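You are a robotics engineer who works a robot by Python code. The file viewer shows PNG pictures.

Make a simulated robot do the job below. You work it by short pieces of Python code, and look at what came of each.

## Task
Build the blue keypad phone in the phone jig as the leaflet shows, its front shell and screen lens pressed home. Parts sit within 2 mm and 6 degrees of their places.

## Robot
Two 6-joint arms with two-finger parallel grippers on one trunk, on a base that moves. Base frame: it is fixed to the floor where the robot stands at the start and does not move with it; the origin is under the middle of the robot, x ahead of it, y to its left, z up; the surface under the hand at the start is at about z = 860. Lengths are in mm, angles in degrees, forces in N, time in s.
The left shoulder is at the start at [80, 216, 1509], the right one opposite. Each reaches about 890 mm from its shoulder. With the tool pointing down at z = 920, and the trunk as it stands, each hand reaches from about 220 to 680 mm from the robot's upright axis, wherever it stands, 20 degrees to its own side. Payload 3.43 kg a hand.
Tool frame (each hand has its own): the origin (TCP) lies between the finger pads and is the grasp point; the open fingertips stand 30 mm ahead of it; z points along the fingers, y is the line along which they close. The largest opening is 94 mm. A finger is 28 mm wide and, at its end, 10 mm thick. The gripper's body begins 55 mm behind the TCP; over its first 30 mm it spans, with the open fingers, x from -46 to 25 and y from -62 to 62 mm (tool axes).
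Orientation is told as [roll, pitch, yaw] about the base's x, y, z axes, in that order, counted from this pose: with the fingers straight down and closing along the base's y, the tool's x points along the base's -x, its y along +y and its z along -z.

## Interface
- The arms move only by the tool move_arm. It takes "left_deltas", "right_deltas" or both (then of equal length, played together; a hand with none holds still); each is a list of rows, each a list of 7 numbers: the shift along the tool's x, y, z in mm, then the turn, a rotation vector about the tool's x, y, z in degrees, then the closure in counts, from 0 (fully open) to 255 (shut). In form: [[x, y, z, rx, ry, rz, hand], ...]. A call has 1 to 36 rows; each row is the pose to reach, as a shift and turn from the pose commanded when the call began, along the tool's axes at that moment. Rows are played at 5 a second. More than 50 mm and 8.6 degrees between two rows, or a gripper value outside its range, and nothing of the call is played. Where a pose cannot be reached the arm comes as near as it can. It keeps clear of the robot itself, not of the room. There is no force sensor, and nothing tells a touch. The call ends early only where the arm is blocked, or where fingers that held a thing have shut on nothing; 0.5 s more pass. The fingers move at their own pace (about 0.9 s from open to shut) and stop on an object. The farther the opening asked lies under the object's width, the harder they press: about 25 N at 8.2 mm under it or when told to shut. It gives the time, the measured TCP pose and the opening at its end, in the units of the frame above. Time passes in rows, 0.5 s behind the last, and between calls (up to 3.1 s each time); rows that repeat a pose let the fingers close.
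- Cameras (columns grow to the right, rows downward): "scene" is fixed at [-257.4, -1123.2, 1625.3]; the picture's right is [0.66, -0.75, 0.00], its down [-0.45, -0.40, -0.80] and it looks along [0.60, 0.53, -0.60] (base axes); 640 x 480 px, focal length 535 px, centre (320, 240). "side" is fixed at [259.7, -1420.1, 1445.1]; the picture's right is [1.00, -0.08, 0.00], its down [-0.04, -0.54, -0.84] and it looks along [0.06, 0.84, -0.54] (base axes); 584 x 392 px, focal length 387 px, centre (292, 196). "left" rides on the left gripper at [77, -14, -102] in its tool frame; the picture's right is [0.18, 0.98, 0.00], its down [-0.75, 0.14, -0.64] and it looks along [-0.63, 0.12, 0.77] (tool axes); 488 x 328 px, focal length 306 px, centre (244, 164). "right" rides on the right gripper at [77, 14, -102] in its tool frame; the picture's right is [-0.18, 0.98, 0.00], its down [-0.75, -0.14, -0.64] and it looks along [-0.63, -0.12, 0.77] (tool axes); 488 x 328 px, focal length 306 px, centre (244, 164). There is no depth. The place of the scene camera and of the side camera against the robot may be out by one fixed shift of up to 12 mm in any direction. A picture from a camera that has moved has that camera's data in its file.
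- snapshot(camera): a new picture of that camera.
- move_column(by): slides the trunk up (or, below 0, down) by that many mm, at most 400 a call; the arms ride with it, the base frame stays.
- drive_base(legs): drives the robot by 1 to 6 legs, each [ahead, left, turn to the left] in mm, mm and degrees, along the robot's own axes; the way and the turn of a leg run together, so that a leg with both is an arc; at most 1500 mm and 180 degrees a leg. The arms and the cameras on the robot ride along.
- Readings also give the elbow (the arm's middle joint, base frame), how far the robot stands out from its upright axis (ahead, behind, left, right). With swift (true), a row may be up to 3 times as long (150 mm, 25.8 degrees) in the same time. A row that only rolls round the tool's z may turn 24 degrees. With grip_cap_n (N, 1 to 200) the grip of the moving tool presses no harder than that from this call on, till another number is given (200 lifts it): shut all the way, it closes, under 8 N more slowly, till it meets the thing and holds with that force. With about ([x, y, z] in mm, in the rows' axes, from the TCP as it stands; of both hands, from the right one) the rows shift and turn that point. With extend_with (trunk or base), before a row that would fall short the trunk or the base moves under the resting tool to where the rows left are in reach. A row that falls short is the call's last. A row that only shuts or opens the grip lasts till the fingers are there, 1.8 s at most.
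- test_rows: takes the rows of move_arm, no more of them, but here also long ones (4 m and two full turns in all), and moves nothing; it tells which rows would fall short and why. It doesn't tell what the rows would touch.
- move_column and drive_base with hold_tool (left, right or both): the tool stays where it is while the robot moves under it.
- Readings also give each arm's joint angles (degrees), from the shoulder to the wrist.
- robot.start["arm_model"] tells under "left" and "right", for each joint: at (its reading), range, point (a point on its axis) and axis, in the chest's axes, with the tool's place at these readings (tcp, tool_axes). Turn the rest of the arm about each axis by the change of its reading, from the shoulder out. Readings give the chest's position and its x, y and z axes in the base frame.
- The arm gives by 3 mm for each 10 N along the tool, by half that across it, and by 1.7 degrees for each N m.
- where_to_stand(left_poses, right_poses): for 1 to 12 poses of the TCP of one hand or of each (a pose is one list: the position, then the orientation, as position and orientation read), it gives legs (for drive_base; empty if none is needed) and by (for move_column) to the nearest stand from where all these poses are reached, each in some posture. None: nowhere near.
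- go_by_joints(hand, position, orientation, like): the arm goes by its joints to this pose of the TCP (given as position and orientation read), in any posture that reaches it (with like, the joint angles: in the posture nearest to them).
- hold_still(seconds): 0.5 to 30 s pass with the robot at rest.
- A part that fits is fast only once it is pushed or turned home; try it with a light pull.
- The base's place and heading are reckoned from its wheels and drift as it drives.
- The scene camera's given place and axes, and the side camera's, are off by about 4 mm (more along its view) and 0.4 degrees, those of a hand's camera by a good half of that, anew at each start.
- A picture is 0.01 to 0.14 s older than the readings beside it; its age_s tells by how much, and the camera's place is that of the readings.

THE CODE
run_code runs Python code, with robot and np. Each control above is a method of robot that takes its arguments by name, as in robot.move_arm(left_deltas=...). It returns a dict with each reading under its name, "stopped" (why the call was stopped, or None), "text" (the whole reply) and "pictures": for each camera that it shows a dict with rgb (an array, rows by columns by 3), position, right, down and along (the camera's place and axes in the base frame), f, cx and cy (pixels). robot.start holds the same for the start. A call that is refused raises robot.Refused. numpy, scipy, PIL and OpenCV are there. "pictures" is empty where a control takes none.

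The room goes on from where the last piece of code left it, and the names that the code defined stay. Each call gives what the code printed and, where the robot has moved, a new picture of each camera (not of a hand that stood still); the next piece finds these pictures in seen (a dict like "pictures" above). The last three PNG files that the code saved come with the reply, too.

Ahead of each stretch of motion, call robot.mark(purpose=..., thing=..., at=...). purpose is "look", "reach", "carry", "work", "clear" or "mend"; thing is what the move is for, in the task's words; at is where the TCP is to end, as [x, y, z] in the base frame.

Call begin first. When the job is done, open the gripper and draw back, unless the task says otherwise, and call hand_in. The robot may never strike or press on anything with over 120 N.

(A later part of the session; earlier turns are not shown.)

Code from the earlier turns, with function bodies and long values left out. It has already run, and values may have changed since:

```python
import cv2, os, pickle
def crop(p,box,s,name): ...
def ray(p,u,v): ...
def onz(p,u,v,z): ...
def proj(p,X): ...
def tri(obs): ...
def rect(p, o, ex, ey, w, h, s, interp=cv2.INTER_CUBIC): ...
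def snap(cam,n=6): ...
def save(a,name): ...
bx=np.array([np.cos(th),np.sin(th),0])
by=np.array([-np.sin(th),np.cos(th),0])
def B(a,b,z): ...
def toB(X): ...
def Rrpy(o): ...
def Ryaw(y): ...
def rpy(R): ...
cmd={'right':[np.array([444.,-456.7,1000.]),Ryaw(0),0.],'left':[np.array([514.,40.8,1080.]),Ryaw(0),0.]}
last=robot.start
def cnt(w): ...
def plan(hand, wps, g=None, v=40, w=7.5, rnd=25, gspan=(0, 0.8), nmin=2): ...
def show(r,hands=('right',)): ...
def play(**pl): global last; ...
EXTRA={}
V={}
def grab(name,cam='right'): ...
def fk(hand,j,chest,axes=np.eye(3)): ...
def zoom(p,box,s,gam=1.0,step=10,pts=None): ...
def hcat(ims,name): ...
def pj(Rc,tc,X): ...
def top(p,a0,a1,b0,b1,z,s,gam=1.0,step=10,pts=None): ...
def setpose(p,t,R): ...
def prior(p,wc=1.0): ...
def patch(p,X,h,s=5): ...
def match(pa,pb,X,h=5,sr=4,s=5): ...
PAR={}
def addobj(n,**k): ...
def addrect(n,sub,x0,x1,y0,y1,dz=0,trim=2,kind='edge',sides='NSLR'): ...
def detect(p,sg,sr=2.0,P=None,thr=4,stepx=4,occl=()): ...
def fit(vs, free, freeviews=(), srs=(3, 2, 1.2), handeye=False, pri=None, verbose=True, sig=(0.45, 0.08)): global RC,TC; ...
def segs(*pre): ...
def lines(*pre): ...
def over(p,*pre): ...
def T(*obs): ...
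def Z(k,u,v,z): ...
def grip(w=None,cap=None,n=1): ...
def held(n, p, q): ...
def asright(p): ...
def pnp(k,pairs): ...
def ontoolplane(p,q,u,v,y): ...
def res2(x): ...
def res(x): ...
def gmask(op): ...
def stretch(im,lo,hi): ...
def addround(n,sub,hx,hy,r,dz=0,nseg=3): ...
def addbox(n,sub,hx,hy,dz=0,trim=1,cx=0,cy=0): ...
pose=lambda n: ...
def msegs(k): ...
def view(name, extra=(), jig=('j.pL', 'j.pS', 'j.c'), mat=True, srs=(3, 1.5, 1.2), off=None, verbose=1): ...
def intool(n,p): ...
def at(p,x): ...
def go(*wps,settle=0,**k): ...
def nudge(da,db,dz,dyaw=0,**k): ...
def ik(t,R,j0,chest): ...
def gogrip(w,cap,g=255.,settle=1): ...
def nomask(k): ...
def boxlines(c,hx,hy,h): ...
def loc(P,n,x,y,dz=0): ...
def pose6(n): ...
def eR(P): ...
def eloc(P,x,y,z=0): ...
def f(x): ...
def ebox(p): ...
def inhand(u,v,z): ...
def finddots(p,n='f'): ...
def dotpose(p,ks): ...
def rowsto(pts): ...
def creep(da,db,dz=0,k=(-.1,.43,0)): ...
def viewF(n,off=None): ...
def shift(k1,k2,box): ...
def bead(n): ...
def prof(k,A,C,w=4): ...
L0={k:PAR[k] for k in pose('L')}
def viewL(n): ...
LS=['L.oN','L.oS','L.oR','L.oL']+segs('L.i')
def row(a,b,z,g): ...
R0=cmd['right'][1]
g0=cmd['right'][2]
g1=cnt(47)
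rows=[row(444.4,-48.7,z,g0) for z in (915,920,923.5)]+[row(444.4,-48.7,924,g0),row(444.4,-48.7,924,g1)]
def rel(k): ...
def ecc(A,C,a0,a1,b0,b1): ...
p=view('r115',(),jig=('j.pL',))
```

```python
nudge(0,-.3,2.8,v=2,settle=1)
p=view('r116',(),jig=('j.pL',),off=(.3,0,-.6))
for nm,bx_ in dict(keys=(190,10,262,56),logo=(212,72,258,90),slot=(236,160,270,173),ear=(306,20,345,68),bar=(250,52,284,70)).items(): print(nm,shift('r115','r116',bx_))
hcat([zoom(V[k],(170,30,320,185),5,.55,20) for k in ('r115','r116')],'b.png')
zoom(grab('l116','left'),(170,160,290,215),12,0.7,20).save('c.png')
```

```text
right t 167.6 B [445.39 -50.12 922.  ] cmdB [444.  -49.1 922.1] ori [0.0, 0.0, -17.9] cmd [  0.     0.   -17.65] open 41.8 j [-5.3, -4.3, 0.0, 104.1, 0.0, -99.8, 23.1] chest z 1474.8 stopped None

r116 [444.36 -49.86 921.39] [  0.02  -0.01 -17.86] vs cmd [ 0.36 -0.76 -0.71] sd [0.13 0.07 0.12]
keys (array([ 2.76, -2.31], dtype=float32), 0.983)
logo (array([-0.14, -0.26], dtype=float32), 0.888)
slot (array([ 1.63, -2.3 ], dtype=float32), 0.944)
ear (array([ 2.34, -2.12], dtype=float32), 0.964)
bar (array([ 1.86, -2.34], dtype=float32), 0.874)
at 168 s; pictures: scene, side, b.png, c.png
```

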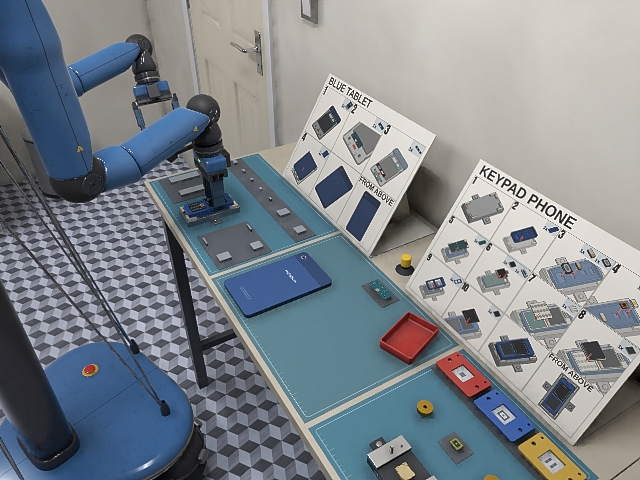

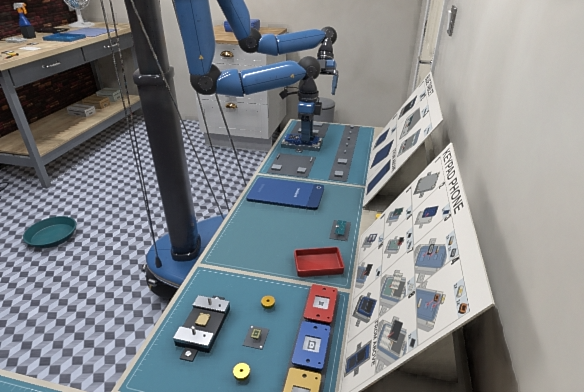

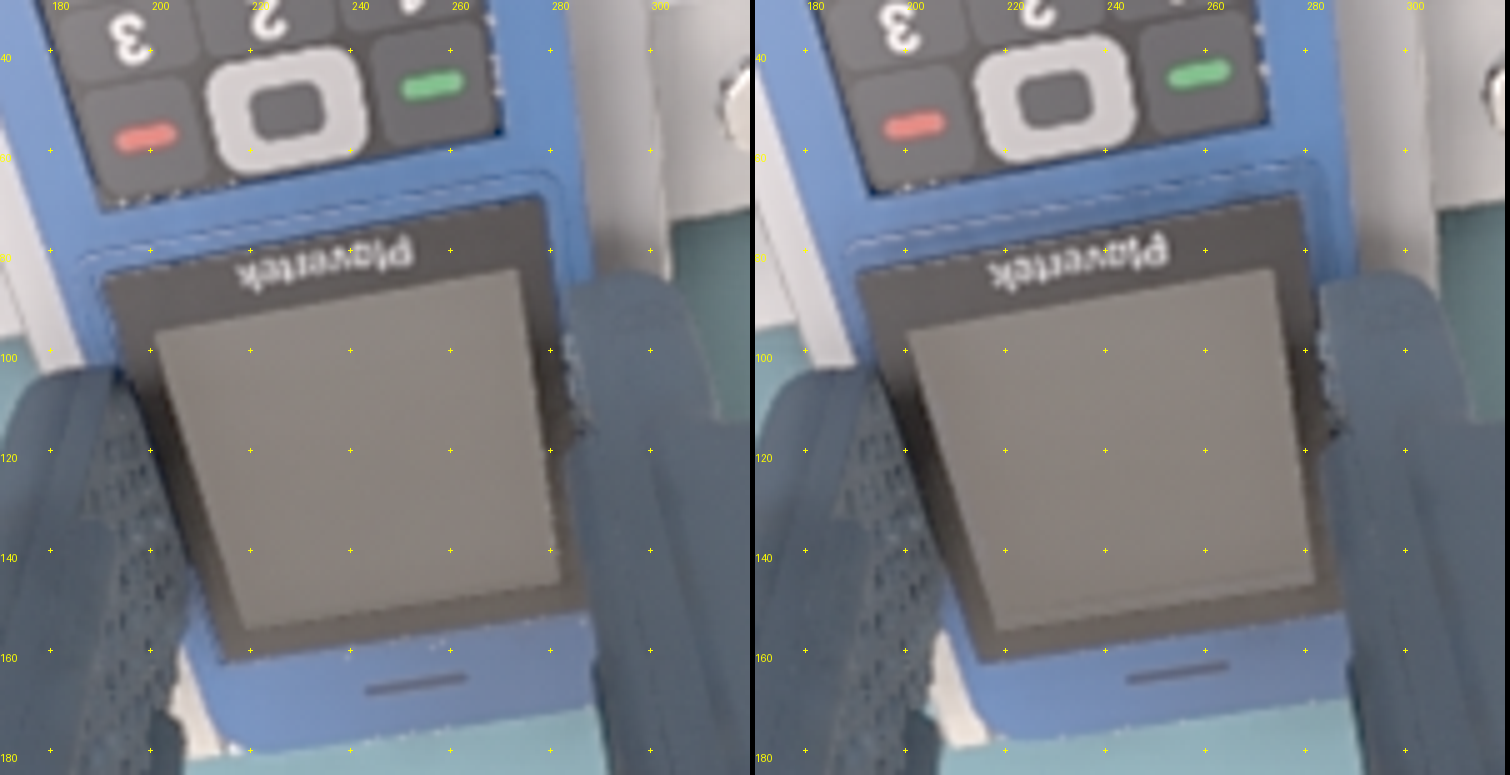

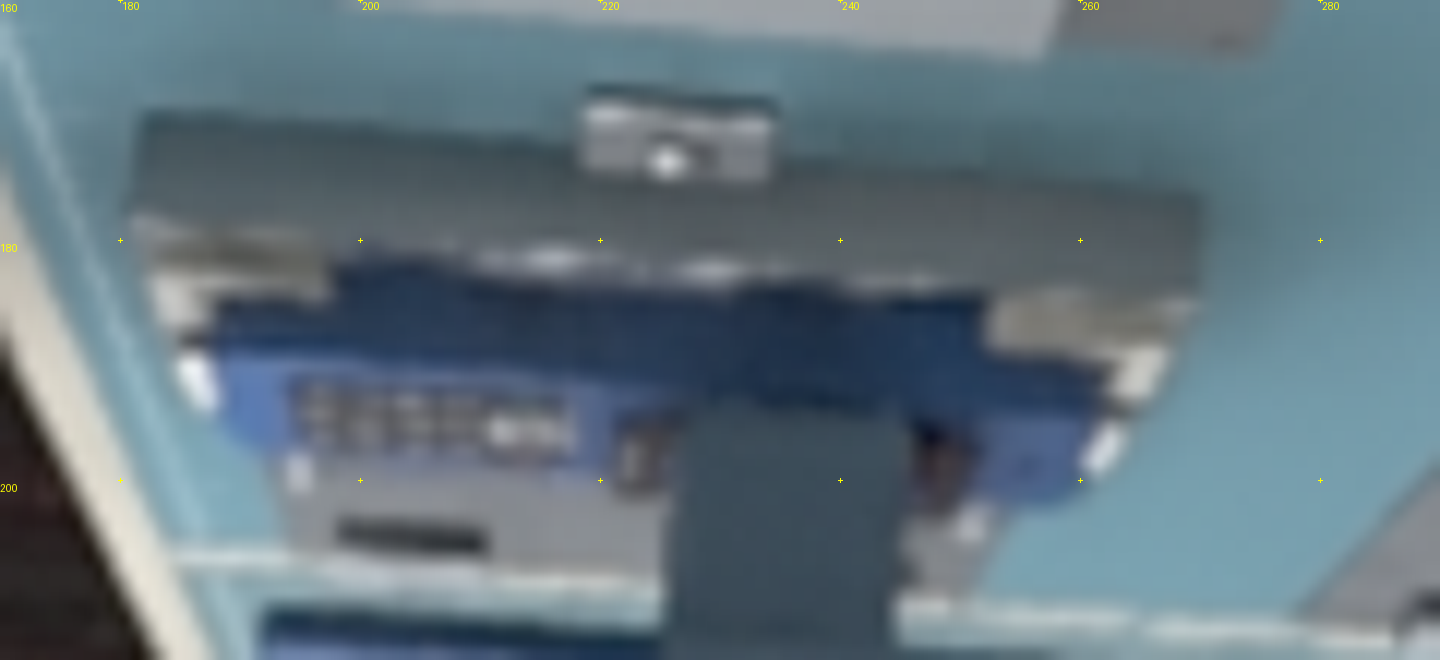

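```python
ks=['r106','r107','r108','r109','r110','r111','r112','r113','r114','r115','r116']
for k in ks: fit({k:msegs(k)+['j.pL']},[],[k],srs=(1.5,1.2),sig=(.8,.08),verbose=0)
def rel2(k,z): return np.ascontiguousarray(rect(V[k],B(490,15,z),-by,-bx,130,130,6),np.float32)
def ecc2(k1,k2,z,a0,a1,b0,b1,ch=None):
    A,C=[rel2(k,z) for k in (k1,k2)]
    f=(lambda I:I.mean(2)) if ch is None else (lambda I:I[...,2]-I[...,0])
    sl=np.s_[int((490-a1)*6):int((490-a0)*6),int((15-b1)*6):int((15-b0)*6)]
    W=np.eye(2,3,dtype=np.float32)
    try: cc,W=cv2.findTransformECC(f(A)[sl].copy(),f(C)[sl].copy(),W,cv2.MOTION_TRANSLATION,(3,200,1e-6),None,9)
    except Exception: return np.array([np.nan]*2)
    return (-W[::-1,2]/6).round(2)
for k in ks:
    print(k,toB(V[k]['t']).round(2),'ear',ecc2('r106',k,864,410,441,-10,10),'keys',ecc2('r106',k,889.9,397,414,-65,-34),'window',ecc2('r106',k,889,397,418,-77,-21,1),'slot',ecc2('r106',k,889,472,481,-58,-40),'logo',ecc2('r106',k,890.2,422.5,428,-59,-39))
print('r103',ecc2('r106','r103',864,410,441,-3,10),'keys',ecc2('r106','r103',889.9,397,414,-65,-34),'window',ecc2('r106','r103',889,397,418,-77,-21,1),'slot',ecc2('r106','r103',889,472,481,-58,-40))
s=snap('scene',8);zoom(s,(405,255,600,430),7,1,50).save('a.png')
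```

```text
r106 [445.48 -49.31 920.6 ] ear [ 0. -0.] keys [0. 0.] window [-0.  0.] slot [ 0. -0.] logo [-0. -0.]
r107 [444.92 -48.9  919.77] ear [-0.03 -0.  ] keys [-0.01 -0.02] window [-0.01 -0.  ] slot [-0.02 -0.1 ] logo [-0.88  0.49]
r108 [445.82 -49.69 919.75] ear [-0.    0.05] keys [ 0.06 -0.02] window [ 0.04 -0.  ] slot [ 0.03 -0.11] logo [ 0.02 -0.28]
r109 [445.63 -50.01 919.73] ear [ 0.   -0.02] keys [ 0.09 -0.1 ] window [ 0.08 -0.09] slot [ 0.07 -0.3 ] logo [-0.18 -0.59]
r110 [445.54 -49.15 919.77] ear [-0.01  0.02] keys [ 0.09 -0.14] window [ 0.08 -0.12] slot [ 0.08 -0.3 ] logo [-0.26  0.25]
r111 [445.64 -49.13 919.45] ear [-0.08 -0.03] keys [ 0.08 -0.26] window [ 0.09 -0.17] slot [ 0.12 -0.18] logo [-0.19  0.42]
r112 [445.37 -49.02 919.87] ear [-0.05 -0.04] keys [ 0.02 -0.21] window [ 0.04 -0.16] slot [1.49 0.39] logo [-0.89  0.39]
r113 [445.91 -49.73 923.98] ear [-0.12  0.01] keys [ 0.21 -0.14] window [ 0.2  -0.05] slot [ 0.25 -0.14] logo [-0.75  0.49]
r114 [444.5  -48.58 919.66] ear [-0.13 -0.04] keys [ 0.14 -0.07] window [0.15 0.  ] slot [ 0.16 -0.18] logo [-0.79  0.51]
r115 [444.16 -48.33 919.67] ear [-0.1   0.01] keys [0.15 0.96] window [0.15 0.49] slot [0.17 0.38] logo [-0.64  1.28]
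r116 [444.36 -49.86 921.39] ear [-0.1   0.01] keys [0.15 0.58] window [0.12 0.11] slot [ 0.2  -0.29] logo [ 0.23 -0.48]
r103 [-0.26  0.81] keys [-0.35 -0.03] window [ 0.05 -0.12] slot [-0.19 -0.28]
at 168 s; pictures: a.png
```

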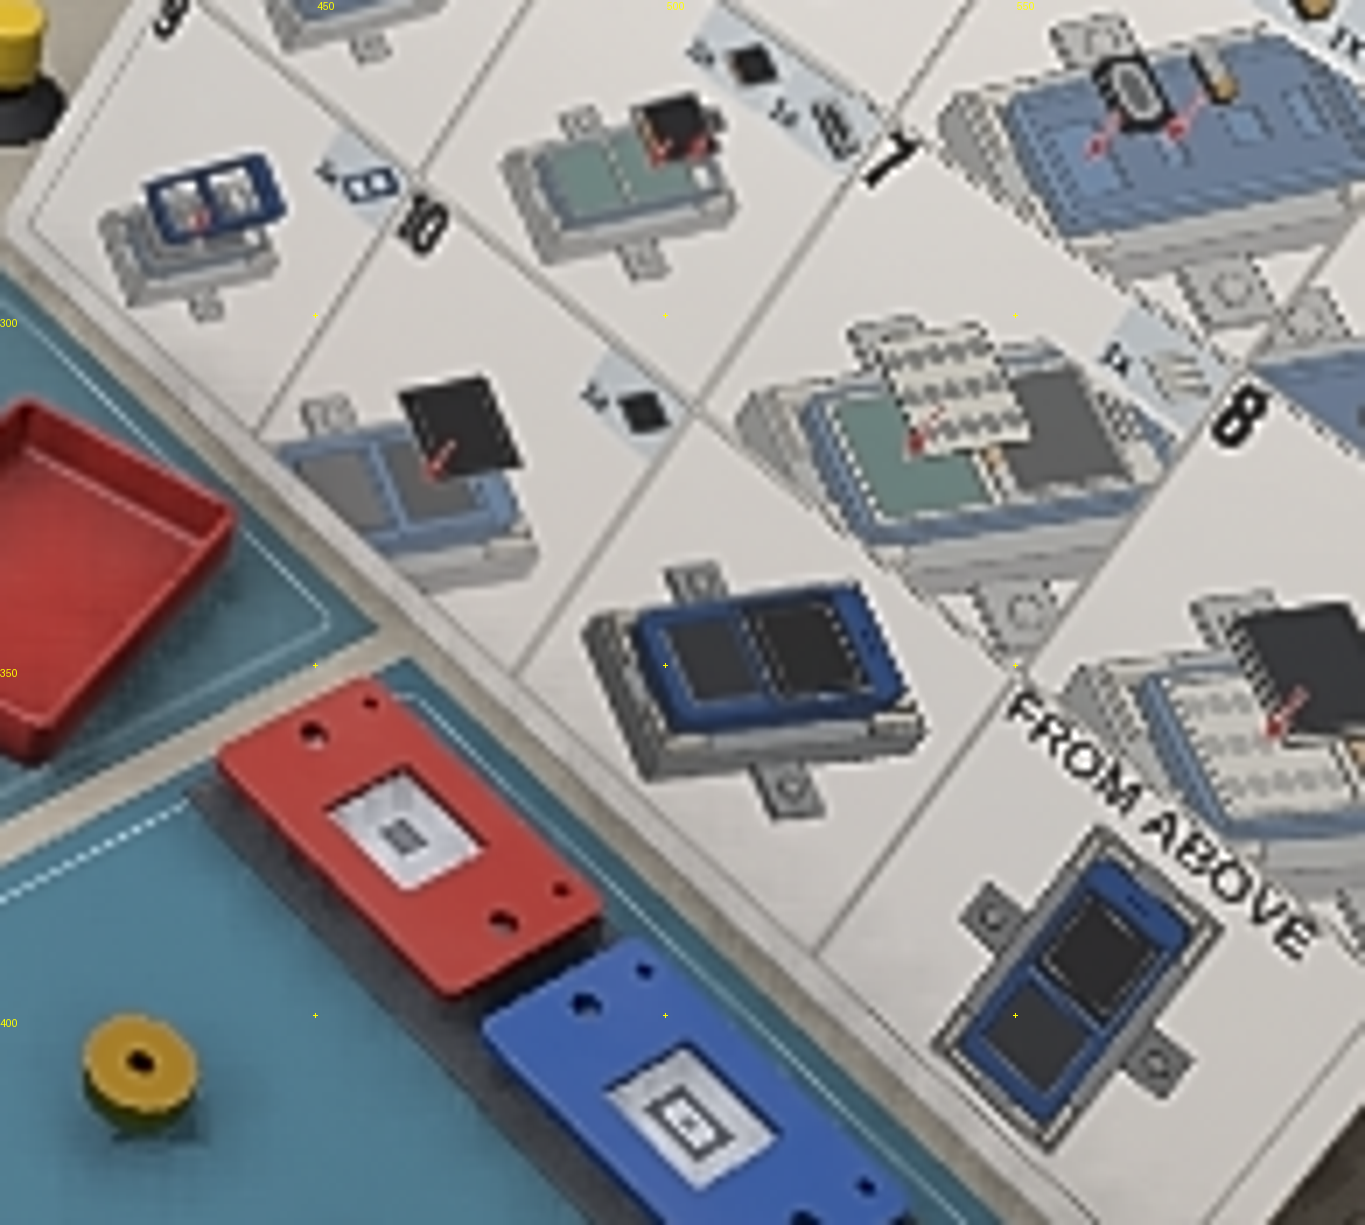

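```python
k='r104';PAR.update(L0);PAR['L.z']=871.3;PAR['L.ta']=PAR['L.tb']=0.
for k,z0,a0,b0 in [('r104',871.3,389.4,-237.9),('r105',871.3,389.2,-237.1),('r106',892.2,444.6,-49.1),('r107',891.3,444.1,-48.7),('r108',891.3,444.9,-49.5),('r110',891.3,444.7,-49),('r111',891.3,444.7,-49),('r113',890.2,444.7,-49),('r114',890.2,444.7,-49),('r115',890.2,444.8,-48.2),('r116',891.8,444.9,-49.7)]:
    addobj('L',a=a0,b=b0,z=z0,yaw=.8 if z0<880 else .3)
    fit({k:segs('L.i')},pose('L'),srs=(1.5,1.2),verbose=0);r1=[round(PAR[q],2) for q in pose('L')]
    out=[]
    for s,i in (('L.oS',0),('L.iS',0),('L.iN',0),('L.oN',0),('L.iL',1),('L.iR',1)):
        uv=detect(V[k],s,1.5);X=np.array([Z(k,u,v,871.3 if z0<880 else 890.1) for u,v in uv]);out.append(round(float(np.mean(X[:,i])),2))
    print(k,np.array(r1),out,'len',round(out[2]-out[1],2),round(out[3]-out[1],2),'wid',round(out[4]-out[5],2))
```

```text
r104 [ 389.33 -237.93  871.5     0.71] [365.23, 372.2, 408.82, 413.36, -220.32, -255.41] len 36.62 41.16 wid 35.09
r105 [ 389.11 -237.12  871.66    1.02] [365.23, 372.15, 408.66, 413.21, -219.46, -254.68] len 36.51 41.06 wid 35.22
r106 [444.32 -49.05 892.89   0.63] [421.22, 428.41, 465.84, 470.37, -31.41, -67.14] len 37.43 41.96 wid 35.73
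r107 [443.77 -48.64 892.15   0.67] [420.38, 427.51, 464.75, 469.34, -31.02, -66.53] len 37.24 41.83 wid 35.51
r108 [444.67 -49.42 892.14   0.67] [421.25, 428.4, 465.63, 470.15, -31.8, -67.31] len 37.23 41.75 wid 35.51
r110 [444.4  -48.88 892.13   0.65] [420.98, 428.12, 465.34, 469.93, -31.26, -66.77] len 37.22 41.81 wid 35.51
r111 [444.46 -48.89 892.22   0.17] [421.03, 428.21, 465.51, 470.07, -31.3, -66.81] len 37.3 41.86 wid 35.51
r113 [444.51 -48.92 891.     0.26] [420.69, 427.66, 464.61, 469.21, -31.35, -66.52] len 36.95 41.55 wid 35.17
r114 [444.46 -48.88 890.93   0.22] [420.64, 427.61, 464.51, 469.1, -31.31, -66.5] len 36.9 41.49 wid 35.19
r115 [444.52 -48.05 891.     0.41] [420.67, 427.71, 464.61, 469.14, -30.46, -65.68] len 36.9 41.43 wid 35.22
r116 [444.31 -49.6  893.39   0.26] [421.41, 428.65, 466.26, 470.89, -31.99, -67.81] len 37.61 42.24 wid 35.82
at 168 s; pictures: none, as the robot has not moved
```

```python
robot.mark(purpose='mend',thing='screen lens',at=B(444.3,-49.2,930).round().tolist())
nudge(0,.3,3.8,v=3,settle=0)
p=view('r117',(),jig=('j.pL',),off=(.3,-.5,-.7))
k='r117';print(k,'keys',ecc2('r106',k,889.9,397,414,-65,-34),'window',ecc2('r106',k,889,397,418,-77,-21,1),'logo px',shift('r116','r117',(212,72,258,90)))
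zoom(p,(170,30,320,185),6,.55,20).save('b.png')
zoom(grab('l117','left'),(170,160,290,215),12,0.6,20).save('c.png')
s=snap('side',8);zoom(s,(275,120,330,160),20,.7,20).save('a.png')
```

```text
right t 168.7 B [444.06 -49.92 925.  ] cmdB [444.  -48.8 925.9] ori [0.0, 0.0, -17.9] cmd [  0.     0.   -17.65] open 41.8 j [-5.4, -4.3, 0.0, 104.8, 0.0, -100.5, 23.3] chest z 1474.8 stopped None

r117 [444.08 -48.83 924.6 ] [  0.     0.01 -17.87] vs cmd [ 0.08 -0.03 -1.3 ] sd [0.13 0.07 0.11]
r117 keys [0.14 0.52] window [0.13 0.06] logo px (array([-0.03, -0.03], dtype=float32), 0.981)
at 169 s; pictures: scene, right, side, b.png, c.png, a.png
```

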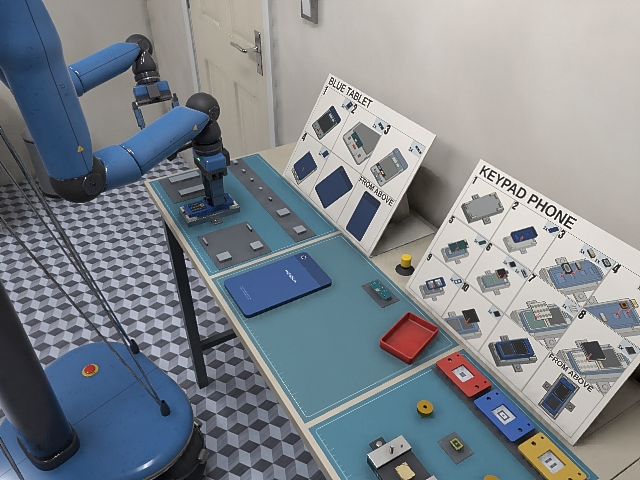

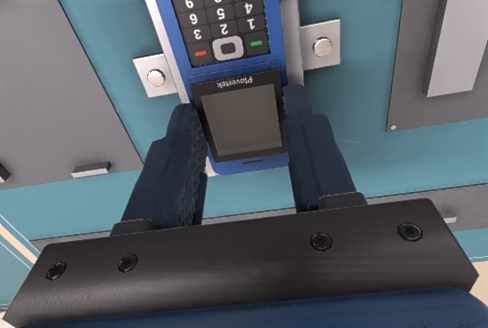

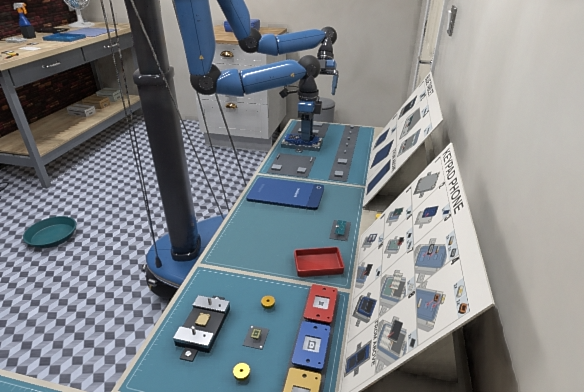

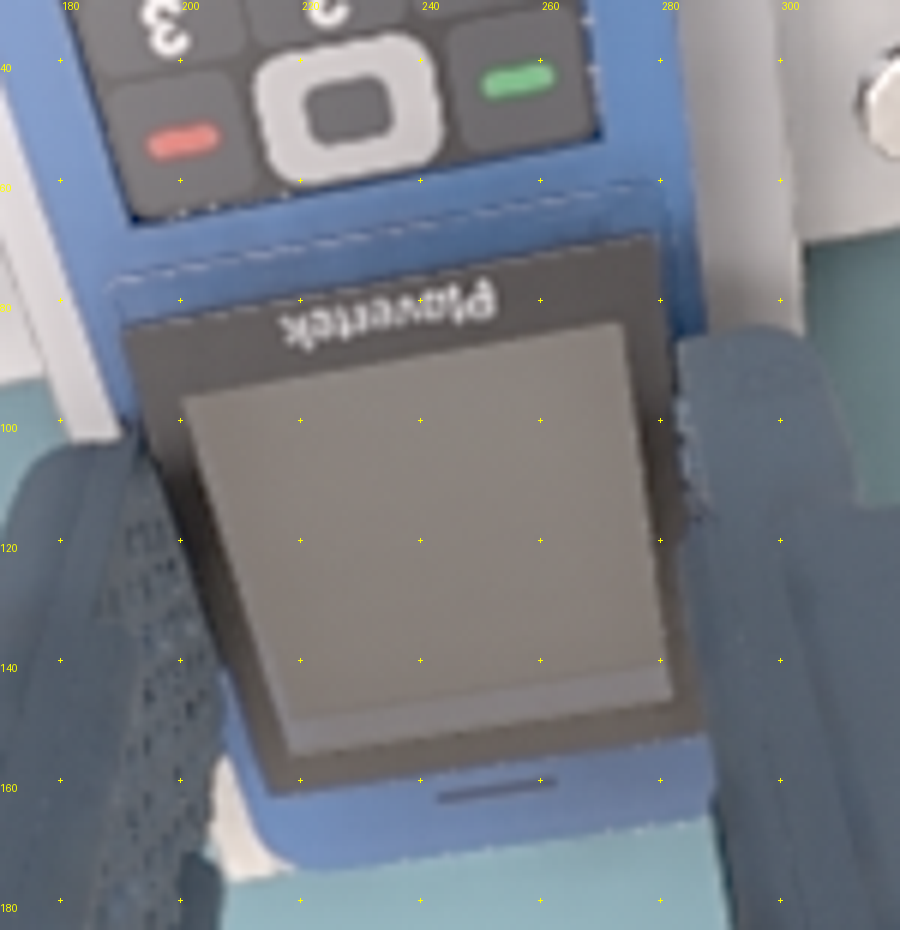

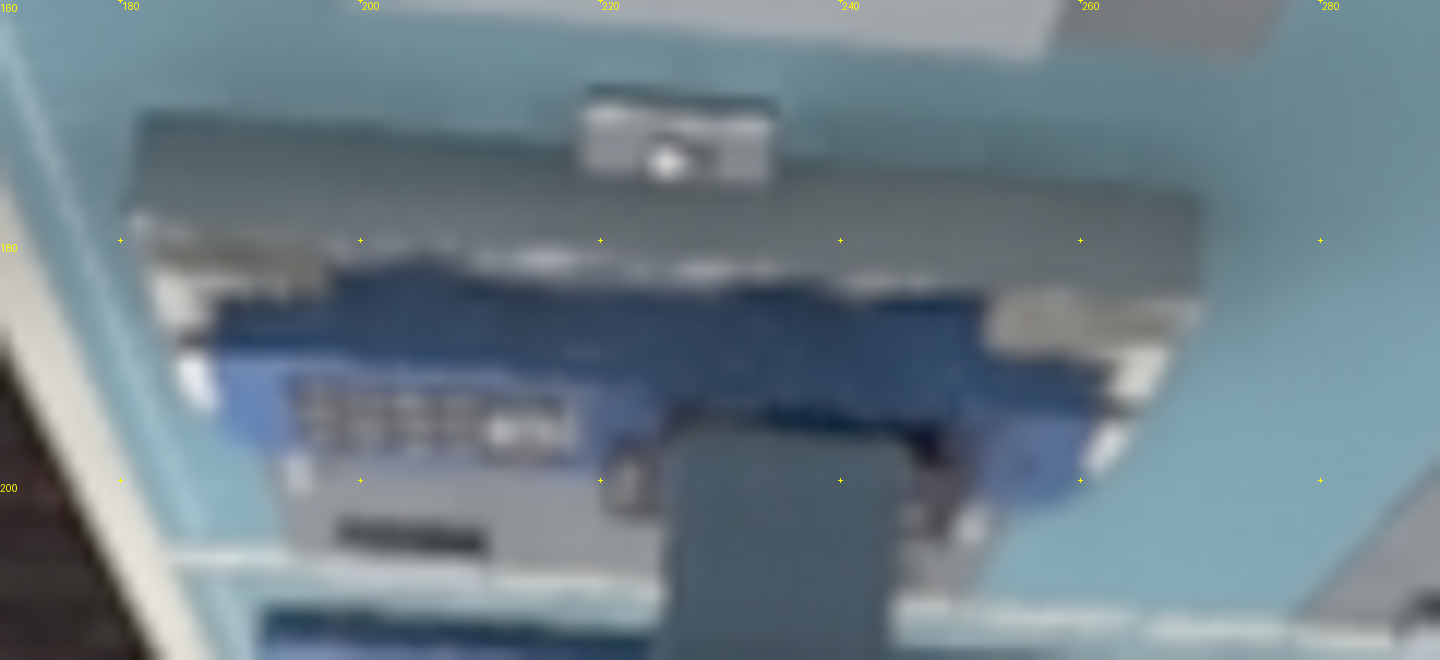

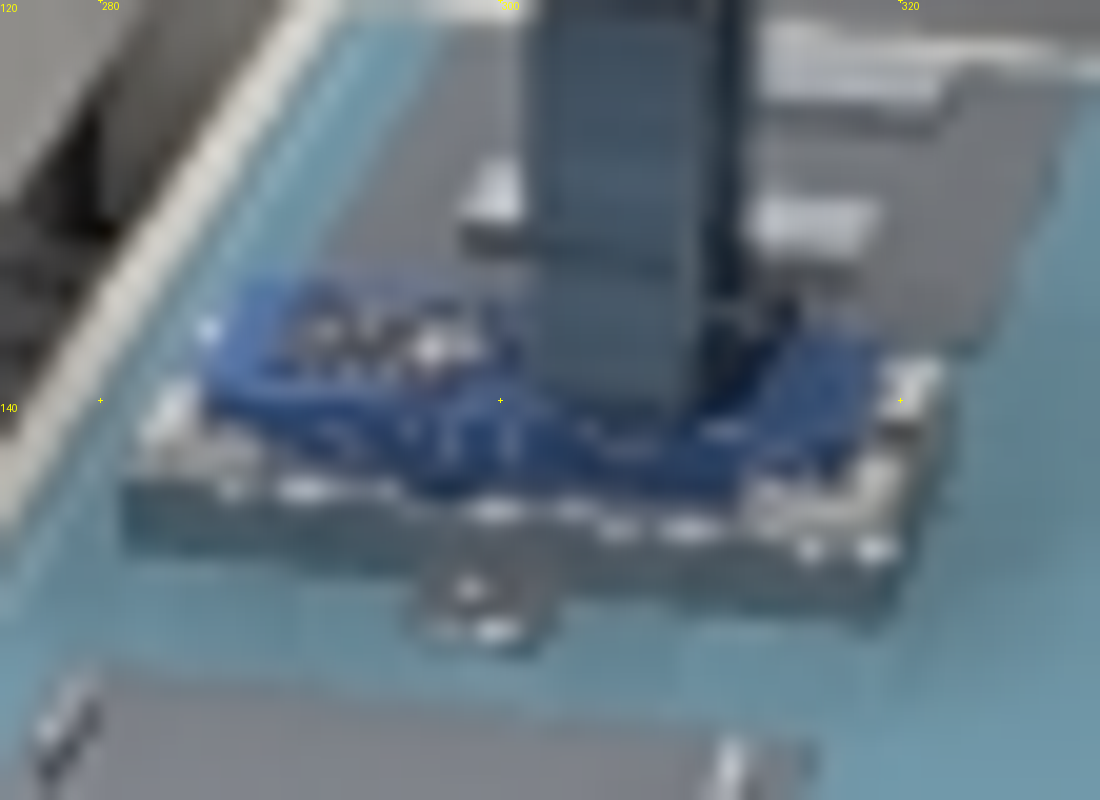

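```python
robot.mark(purpose='mend',thing='screen lens',at=B(444.1,-49.3,919.7).round().tolist())
rowsto([(443.9,-48.95,z) for z in (929,932,932.5,930,926.5,924,922.6,922.4,922.4,922.4)])
def viewM(k,off=None):
    p=view(k,(),jig=('j.pL',),off=off)
    print(k,'ear',ecc2('r106',k,864,410,441,-10,10),'keys',ecc2('r106',k,889.9,397,414,-65,-34),'window',ecc2('r106',k,889,397,418,-77,-21,1),'slot',ecc2('r106',k,889,474,481,-58,-40),'logo px',shift('r117',k,(212,74,258,90)))
    zoom(p,(170,30,320,185),6,.55,20).save('b.png');return p
p=viewM('r118',off=(.3,-.4,-.6))
```

```text
right t 170.8 B [445.42 -49.58 923.  ] cmdB [443.9  -48.95 922.4 ] ori [0.0, 0.0, -17.9] cmd [  0.     0.   -17.65] open 41.8 j [-5.3, -4.3, 0.0, 104.1, 0.0, -99.9, 23.2] chest z 1474.8 stopped None

r118 [444.66 -49.37 921.92] [  0.01  -0.   -17.87] vs cmd [ 0.76 -0.42 -0.48] sd [0.13 0.07 0.12]
r118 ear [-0.11  0.  ] keys [0.15 0.56] window [0.12 0.09] slot [ 0.19 -0.3 ] logo px (array([0.01, 0.  ], dtype=float32), 0.996)
at 171 s; pictures: scene, right, side, b.png
```

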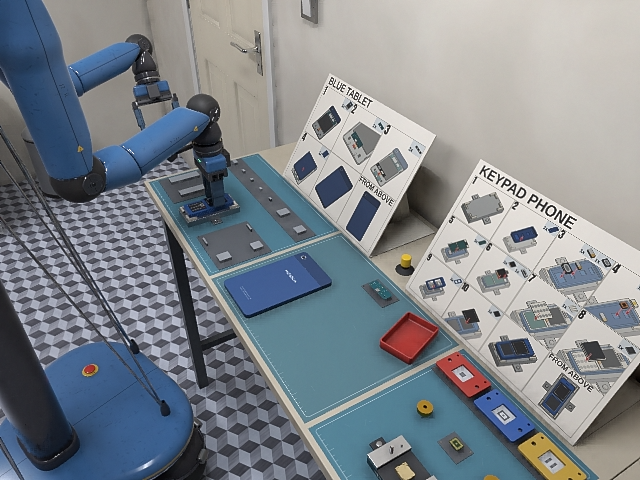

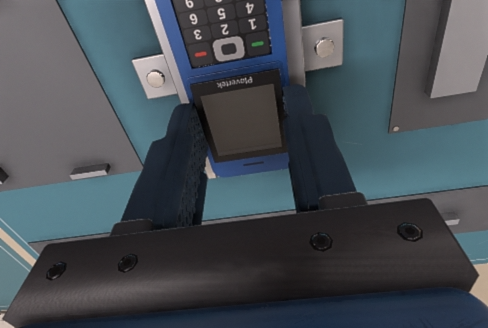

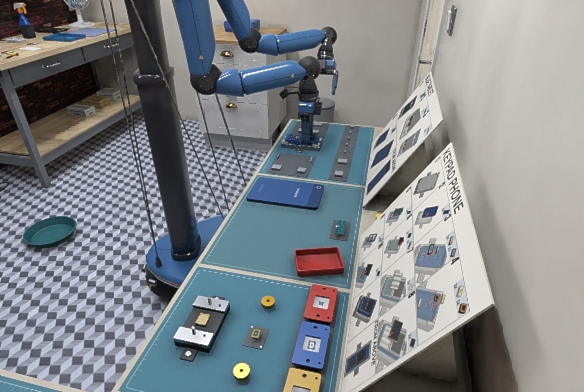

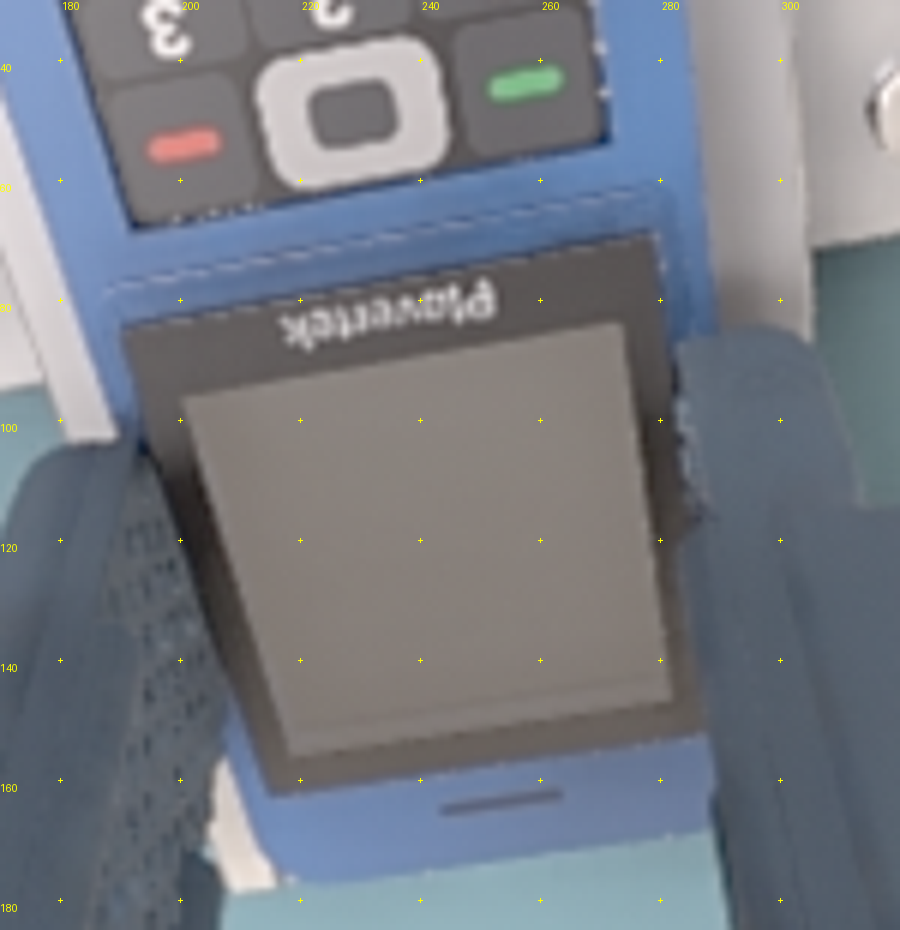

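```python
nudge(-.35,0,-1.6,settle=2)
p=viewM('r119')
```

```text
right t 171.7 B [444.19 -49.67 920.8 ] cmdB [443.55 -48.95 920.8 ] ori [0.0, 0.0, -17.9] cmd [  0.     0.   -17.65] open 41.8 j [-5.5, -4.3, 0.0, 104.0, 0.0, -99.7, 23.4] chest z 1474.8 stopped None

r119 [444.   -48.85 920.69] [  0.     0.01 -17.88] vs cmd [ 0.45  0.1  -0.11] sd [0.13 0.07 0.12]
r119 ear [-0.11  0.02] keys [0.17 0.56] window [0.14 0.11] slot [ 0.2  -0.19] logo px (array([0.01, 0.03], dtype=float32), 0.979)
at 172 s; pictures: scene, side, b.png
```

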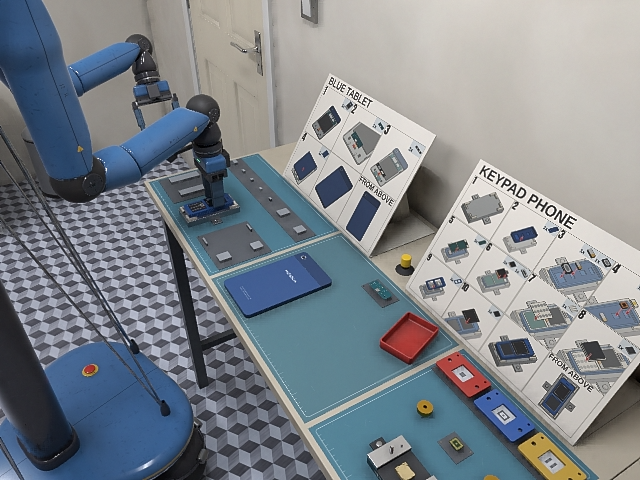

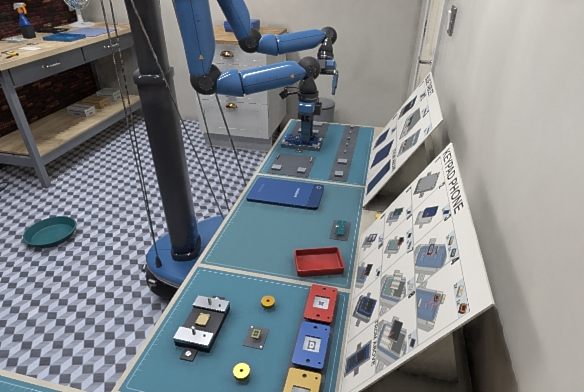

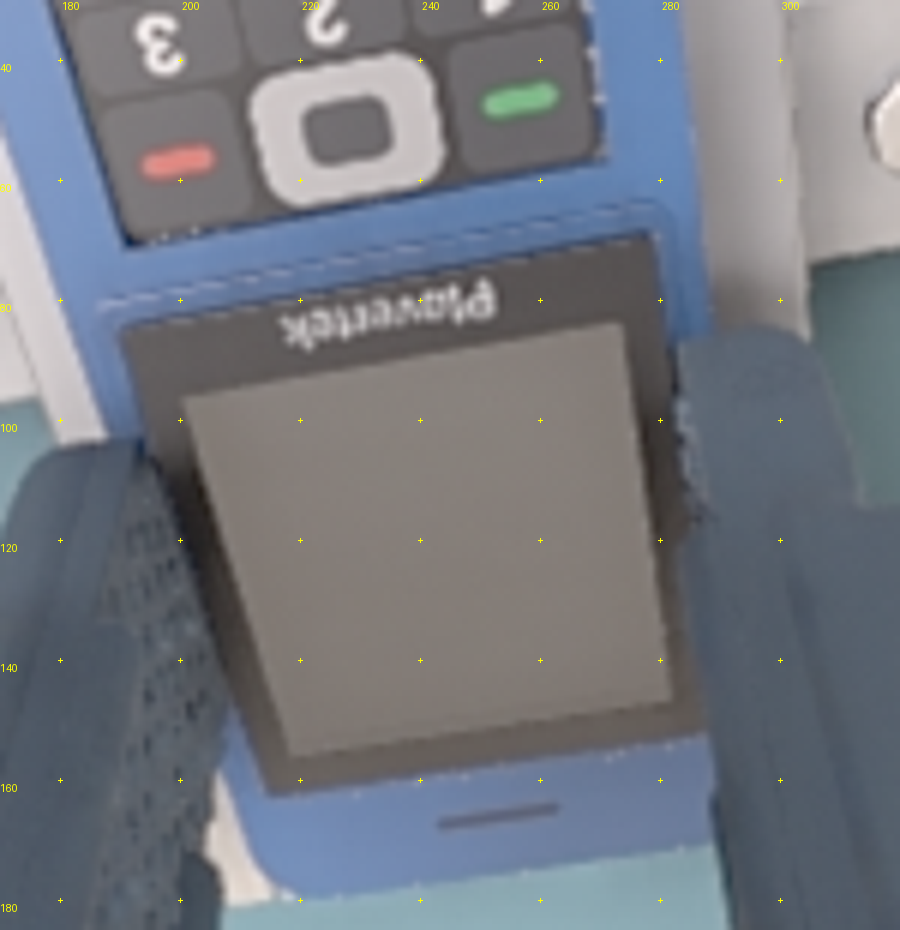

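```python
EXTRA['grip_cap_n']=10
rowsto([(443.6,-49.25,920.8),(443.6,-49.25,920.8),(443.6,-49.25,920.0),(443.6,-49.25,919.3)])
p=viewM('r120',off=(.4,0,1));print(last['right_opening'])
```

```text
right t 172.7 B [443.78 -50.01 920.2 ] cmdB [443.6  -49.25 919.3 ] ori [0.0, 0.0, -17.9] cmd [  0.     0.   -17.65] open 41.3 j [-5.4, -4.4, 0.0, 103.9, 0.0, -99.5, 23.2] chest z 1474.9 stopped None

r120 [443.76 -49.55 919.97] [ -0.01  -0.03 -17.88] vs cmd [ 0.16 -0.3   0.67] sd [0.13 0.07 0.12]
r120 ear [-0.12  0.03] keys [0.07 0.58] window [0.05 0.12] slot [ 0.1  -0.18] logo px (array([0.14, 0.75], dtype=float32), 0.937)
41.3
at 173 s; pictures: scene, side, b.png
```

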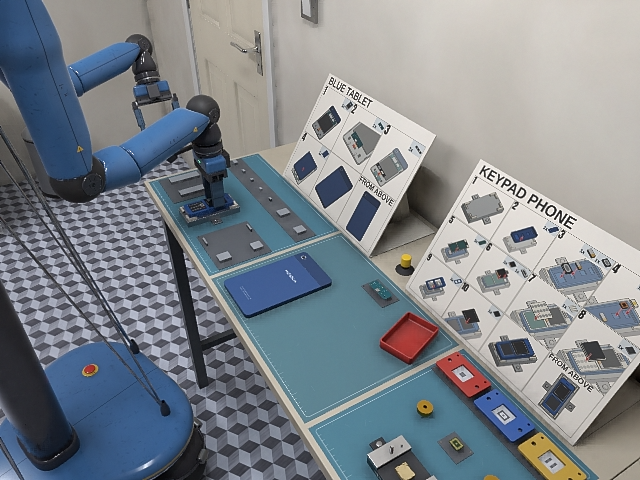

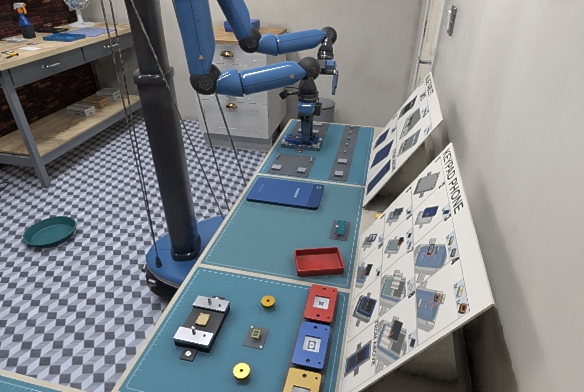

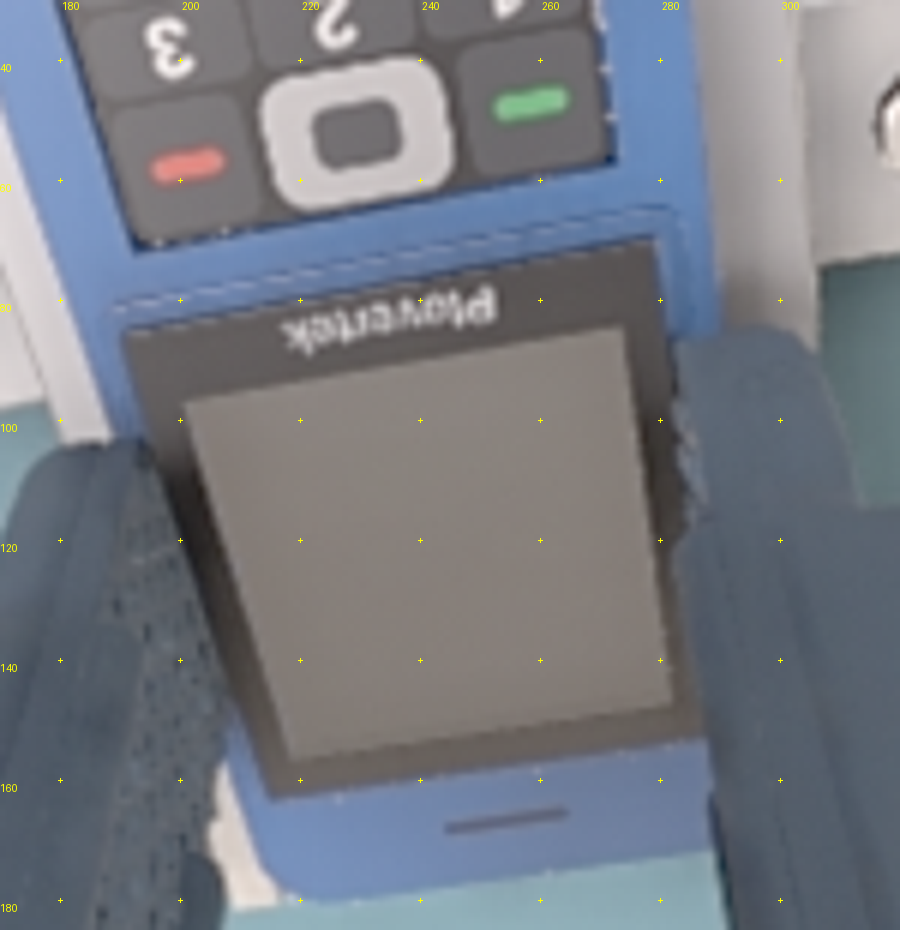

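```python
def lensfit(k,z0=891.3,a0=444.5,b0=-49):
    addobj('L',a=a0,b=b0,z=z0,yaw=.3)
    fit({k:segs('L.i')},pose('L'),srs=(2,1.2),verbose=0);r1=[round(PAR[q],2) for q in pose('L')]
    out=[]
    for s,i in (('L.oS',0),('L.iS',0),('L.iN',0),('L.oN',0),('L.iL',1),('L.iR',1)):
        uv=detect(V[k],s,1.5);X=np.array([Z(k,u,v,890.1) for u,v in uv]);out.append(round(float(np.mean(X[:,i])),2))
    print(k,toB(V[k]['t']).round(2),np.array(r1),'in tool',intool('L',V[k]).round(2),out,'len',round(out[2]-out[1],2),round(out[3]-out[1],2),'wid',round(out[4]-out[5],2))
for k,z0 in (('r110',892),('r111',892),('r114',891),('r115',891),('r116',893),('r117',896),('r118',893.5),('r119',892.2),('r120',892.2)): lensfit(k,z0)
for k in ('r115','r116','r118','r119','r120'): print(k,'logo',shift('r117',k,(212,74,258,90))[0],'NRcorner',shift('r119',k,(212,146,228,159))[0],'SR',shift('r117',k,(195,89,210,102))[0],'SL',shift('r117',k,(264,78,277,92))[0])
```

```text
r110 [445.54 -49.15 919.77] [444.4  -48.88 892.13   0.65] in tool [ 1.16  0.25 27.64] [420.98, 428.12, 465.34, 469.93, -31.26, -66.77] len 37.22 41.81 wid 35.51
r111 [445.64 -49.13 919.45] [444.46 -48.89 892.22   0.17] in tool [ 1.19  0.21 27.23] [421.03, 428.21, 465.51, 470.07, -31.3, -66.81] len 37.3 41.86 wid 35.51
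r114 [444.5  -48.58 919.66] [444.46 -48.88 890.92   0.22] in tool [ 0.02 -0.3  28.73] [420.64, 427.61, 464.51, 469.11, -31.31, -66.5] len 36.9 41.5 wid 35.19
r115 [444.16 -48.33 919.67] [444.52 -48.05 891.     0.41] in tool [-0.35  0.28 28.68] [420.67, 427.71, 464.61, 469.14, -30.46, -65.68] len 36.9 41.43 wid 35.22
r116 [444.36 -49.86 921.39] [444.31 -49.6  893.39   0.26] in tool [ 0.05  0.25 28.  ] [421.41, 428.65, 466.26, 470.89, -31.99, -67.81] len 37.61 42.24 wid 35.82
r117 [444.08 -48.83 924.6 ] [444.04 -48.59 896.54   0.27] in tool [ 0.03  0.23 28.07] [422.56, 429.91, 468.35, 473.15, -30.92, -67.61] len 38.44 43.24 wid 36.69
r118 [444.66 -49.37 921.92] [444.61 -49.12 893.91   0.26] in tool [ 0.05  0.25 28.01] [421.9, 429.19, 466.95, 471.59, -31.5, -67.47] len 37.76 42.4 wid 35.97
r119 [444.   -48.85 920.69] [443.91 -48.6  892.77   0.27] in tool [ 0.08  0.25 27.92] [420.77, 427.94, 465.39, 469.99, -31.0, -66.65] len 37.45 42.05 wid 35.65
r120 [443.76 -49.55 919.97] [443.97 -49.29 892.21   0.2 ] in tool [-0.2   0.26 27.76] [420.6, 427.74, 465.02, 469.58, -31.7, -67.22] len 37.28 41.84 wid 35.52
r115 logo [0.17 0.33] NRcorner [ 0.12 -0.48] SR [ 0.53 -0.  ] SL [-0.02  0.14]
r116 logo [0.03 0.01] NRcorner [ 0.03 -0.04] SR [ 0.09 -0.06] SL [0.01 0.01]
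r118 logo [0.01 0.  ] NRcorner [-0.04 -0.02] SR [ 0.03 -0.04] SL [0.02 0.01]
r119 logo [0.01 0.03] NRcorner [-0. -0.] SR [ 0.09 -0.03] SL [0.01 0.  ]
r120 logo [0.14 0.75] NRcorner [-0.03  0.63] SR [0.09 0.59] SL [0.14 0.79]
at 173 s; pictures: none, as the robot has not moved
```

```python
nudge(.3,.12,.6,settle=1)
p=viewM('r121',off=(.2,-.2,0));lensfit('r121',892.2)
```

```text
right t 173.1 B [443.87 -49.98 920.2 ] cmdB [443.9  -49.13 919.9 ] ori [0.0, 0.0, -17.9] cmd [  0.     0.   -17.65] open 41.3 j [-5.4, -4.4, 0.0, 103.9, 0.0, -99.5, 23.2] chest z 1474.8 stopped None

r121 [443.89 -49.4  919.45] [ -0.03  -0.07 -17.91] vs cmd [-0.01 -0.27 -0.45] sd [0.14 0.08 0.15]
r121 ear [-0.05  0.07] keys [0.09 0.74] window [0.06 0.27] slot [ 0.02 -0.03] logo px (array([0.12, 0.98], dtype=float32), 0.956)
r121 [443.89 -49.4  919.45] [444.1  -49.15 891.95   0.19] in tool [-0.17  0.25 27.5 ] [420.62, 427.74, 464.96, 469.52, -31.57, -67.02] len 37.22 41.78 wid 35.45
at 173 s; pictures: scene, side, b.png
```

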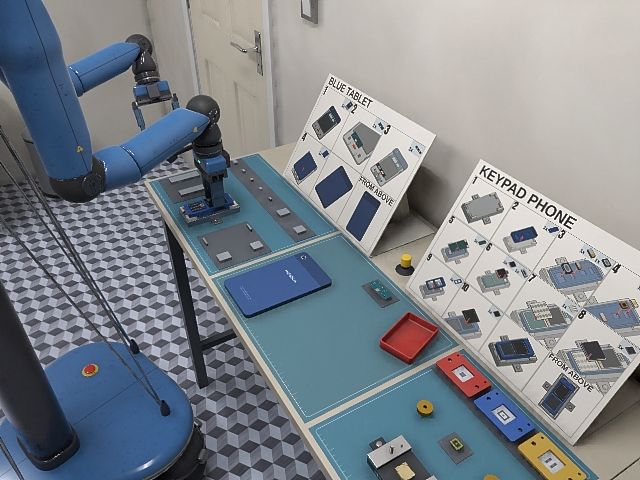

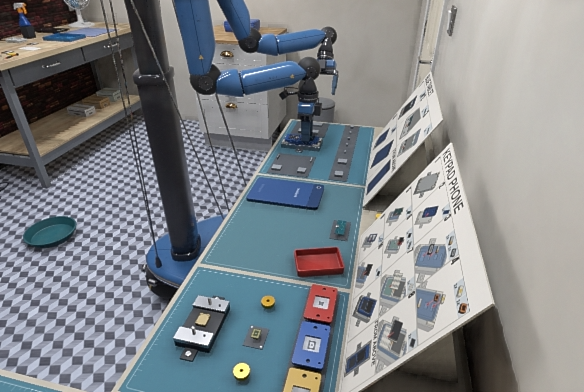

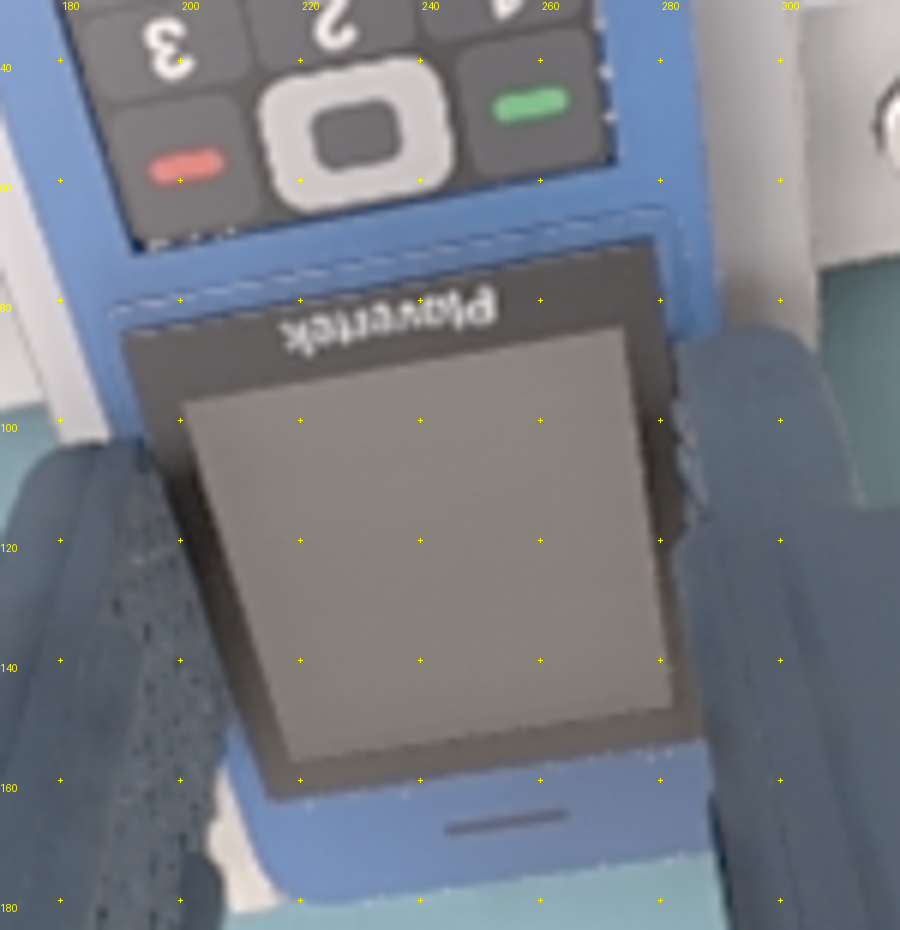

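```python
rowsto([(443.9,-49.13,921.2),(443.9,-49.0,921.5),(443.9,-48.9,921.3),(443.9,-48.9,921.2)])
p=viewM('r122',off=(.3,-.2,-.9));lensfit('r122',892.8)
```

```text
right t 174.2 B [444.86 -48.5  921.8 ] cmdB [443.9 -48.9 921.2] ori [0.0, 0.0, -17.9] cmd [  0.     0.   -17.65] open 41.3 j [-5.5, -4.2, 0.0, 103.8, 0.0, -99.7, 23.4] chest z 1474.8 stopped None

r122 [444.43 -48.85 920.69] [  0.01  -0.01 -17.88] vs cmd [ 0.53  0.05 -0.51] sd [0.13 0.07 0.12]
r122 ear [-0.13 -0.03] keys [0.1  0.53] window [0.07 0.08] slot [ 0.15 -0.27] logo px (array([0.14, 0.95], dtype=float32), 0.976)
r122 [444.43 -48.85 920.69] [444.64 -48.6  893.1    0.2 ] in tool [-0.21  0.24 27.59] [421.62, 428.86, 466.36, 470.96, -30.99, -66.76] len 37.5 42.1 wid 35.77
at 174 s; pictures: scene, side, b.png
```

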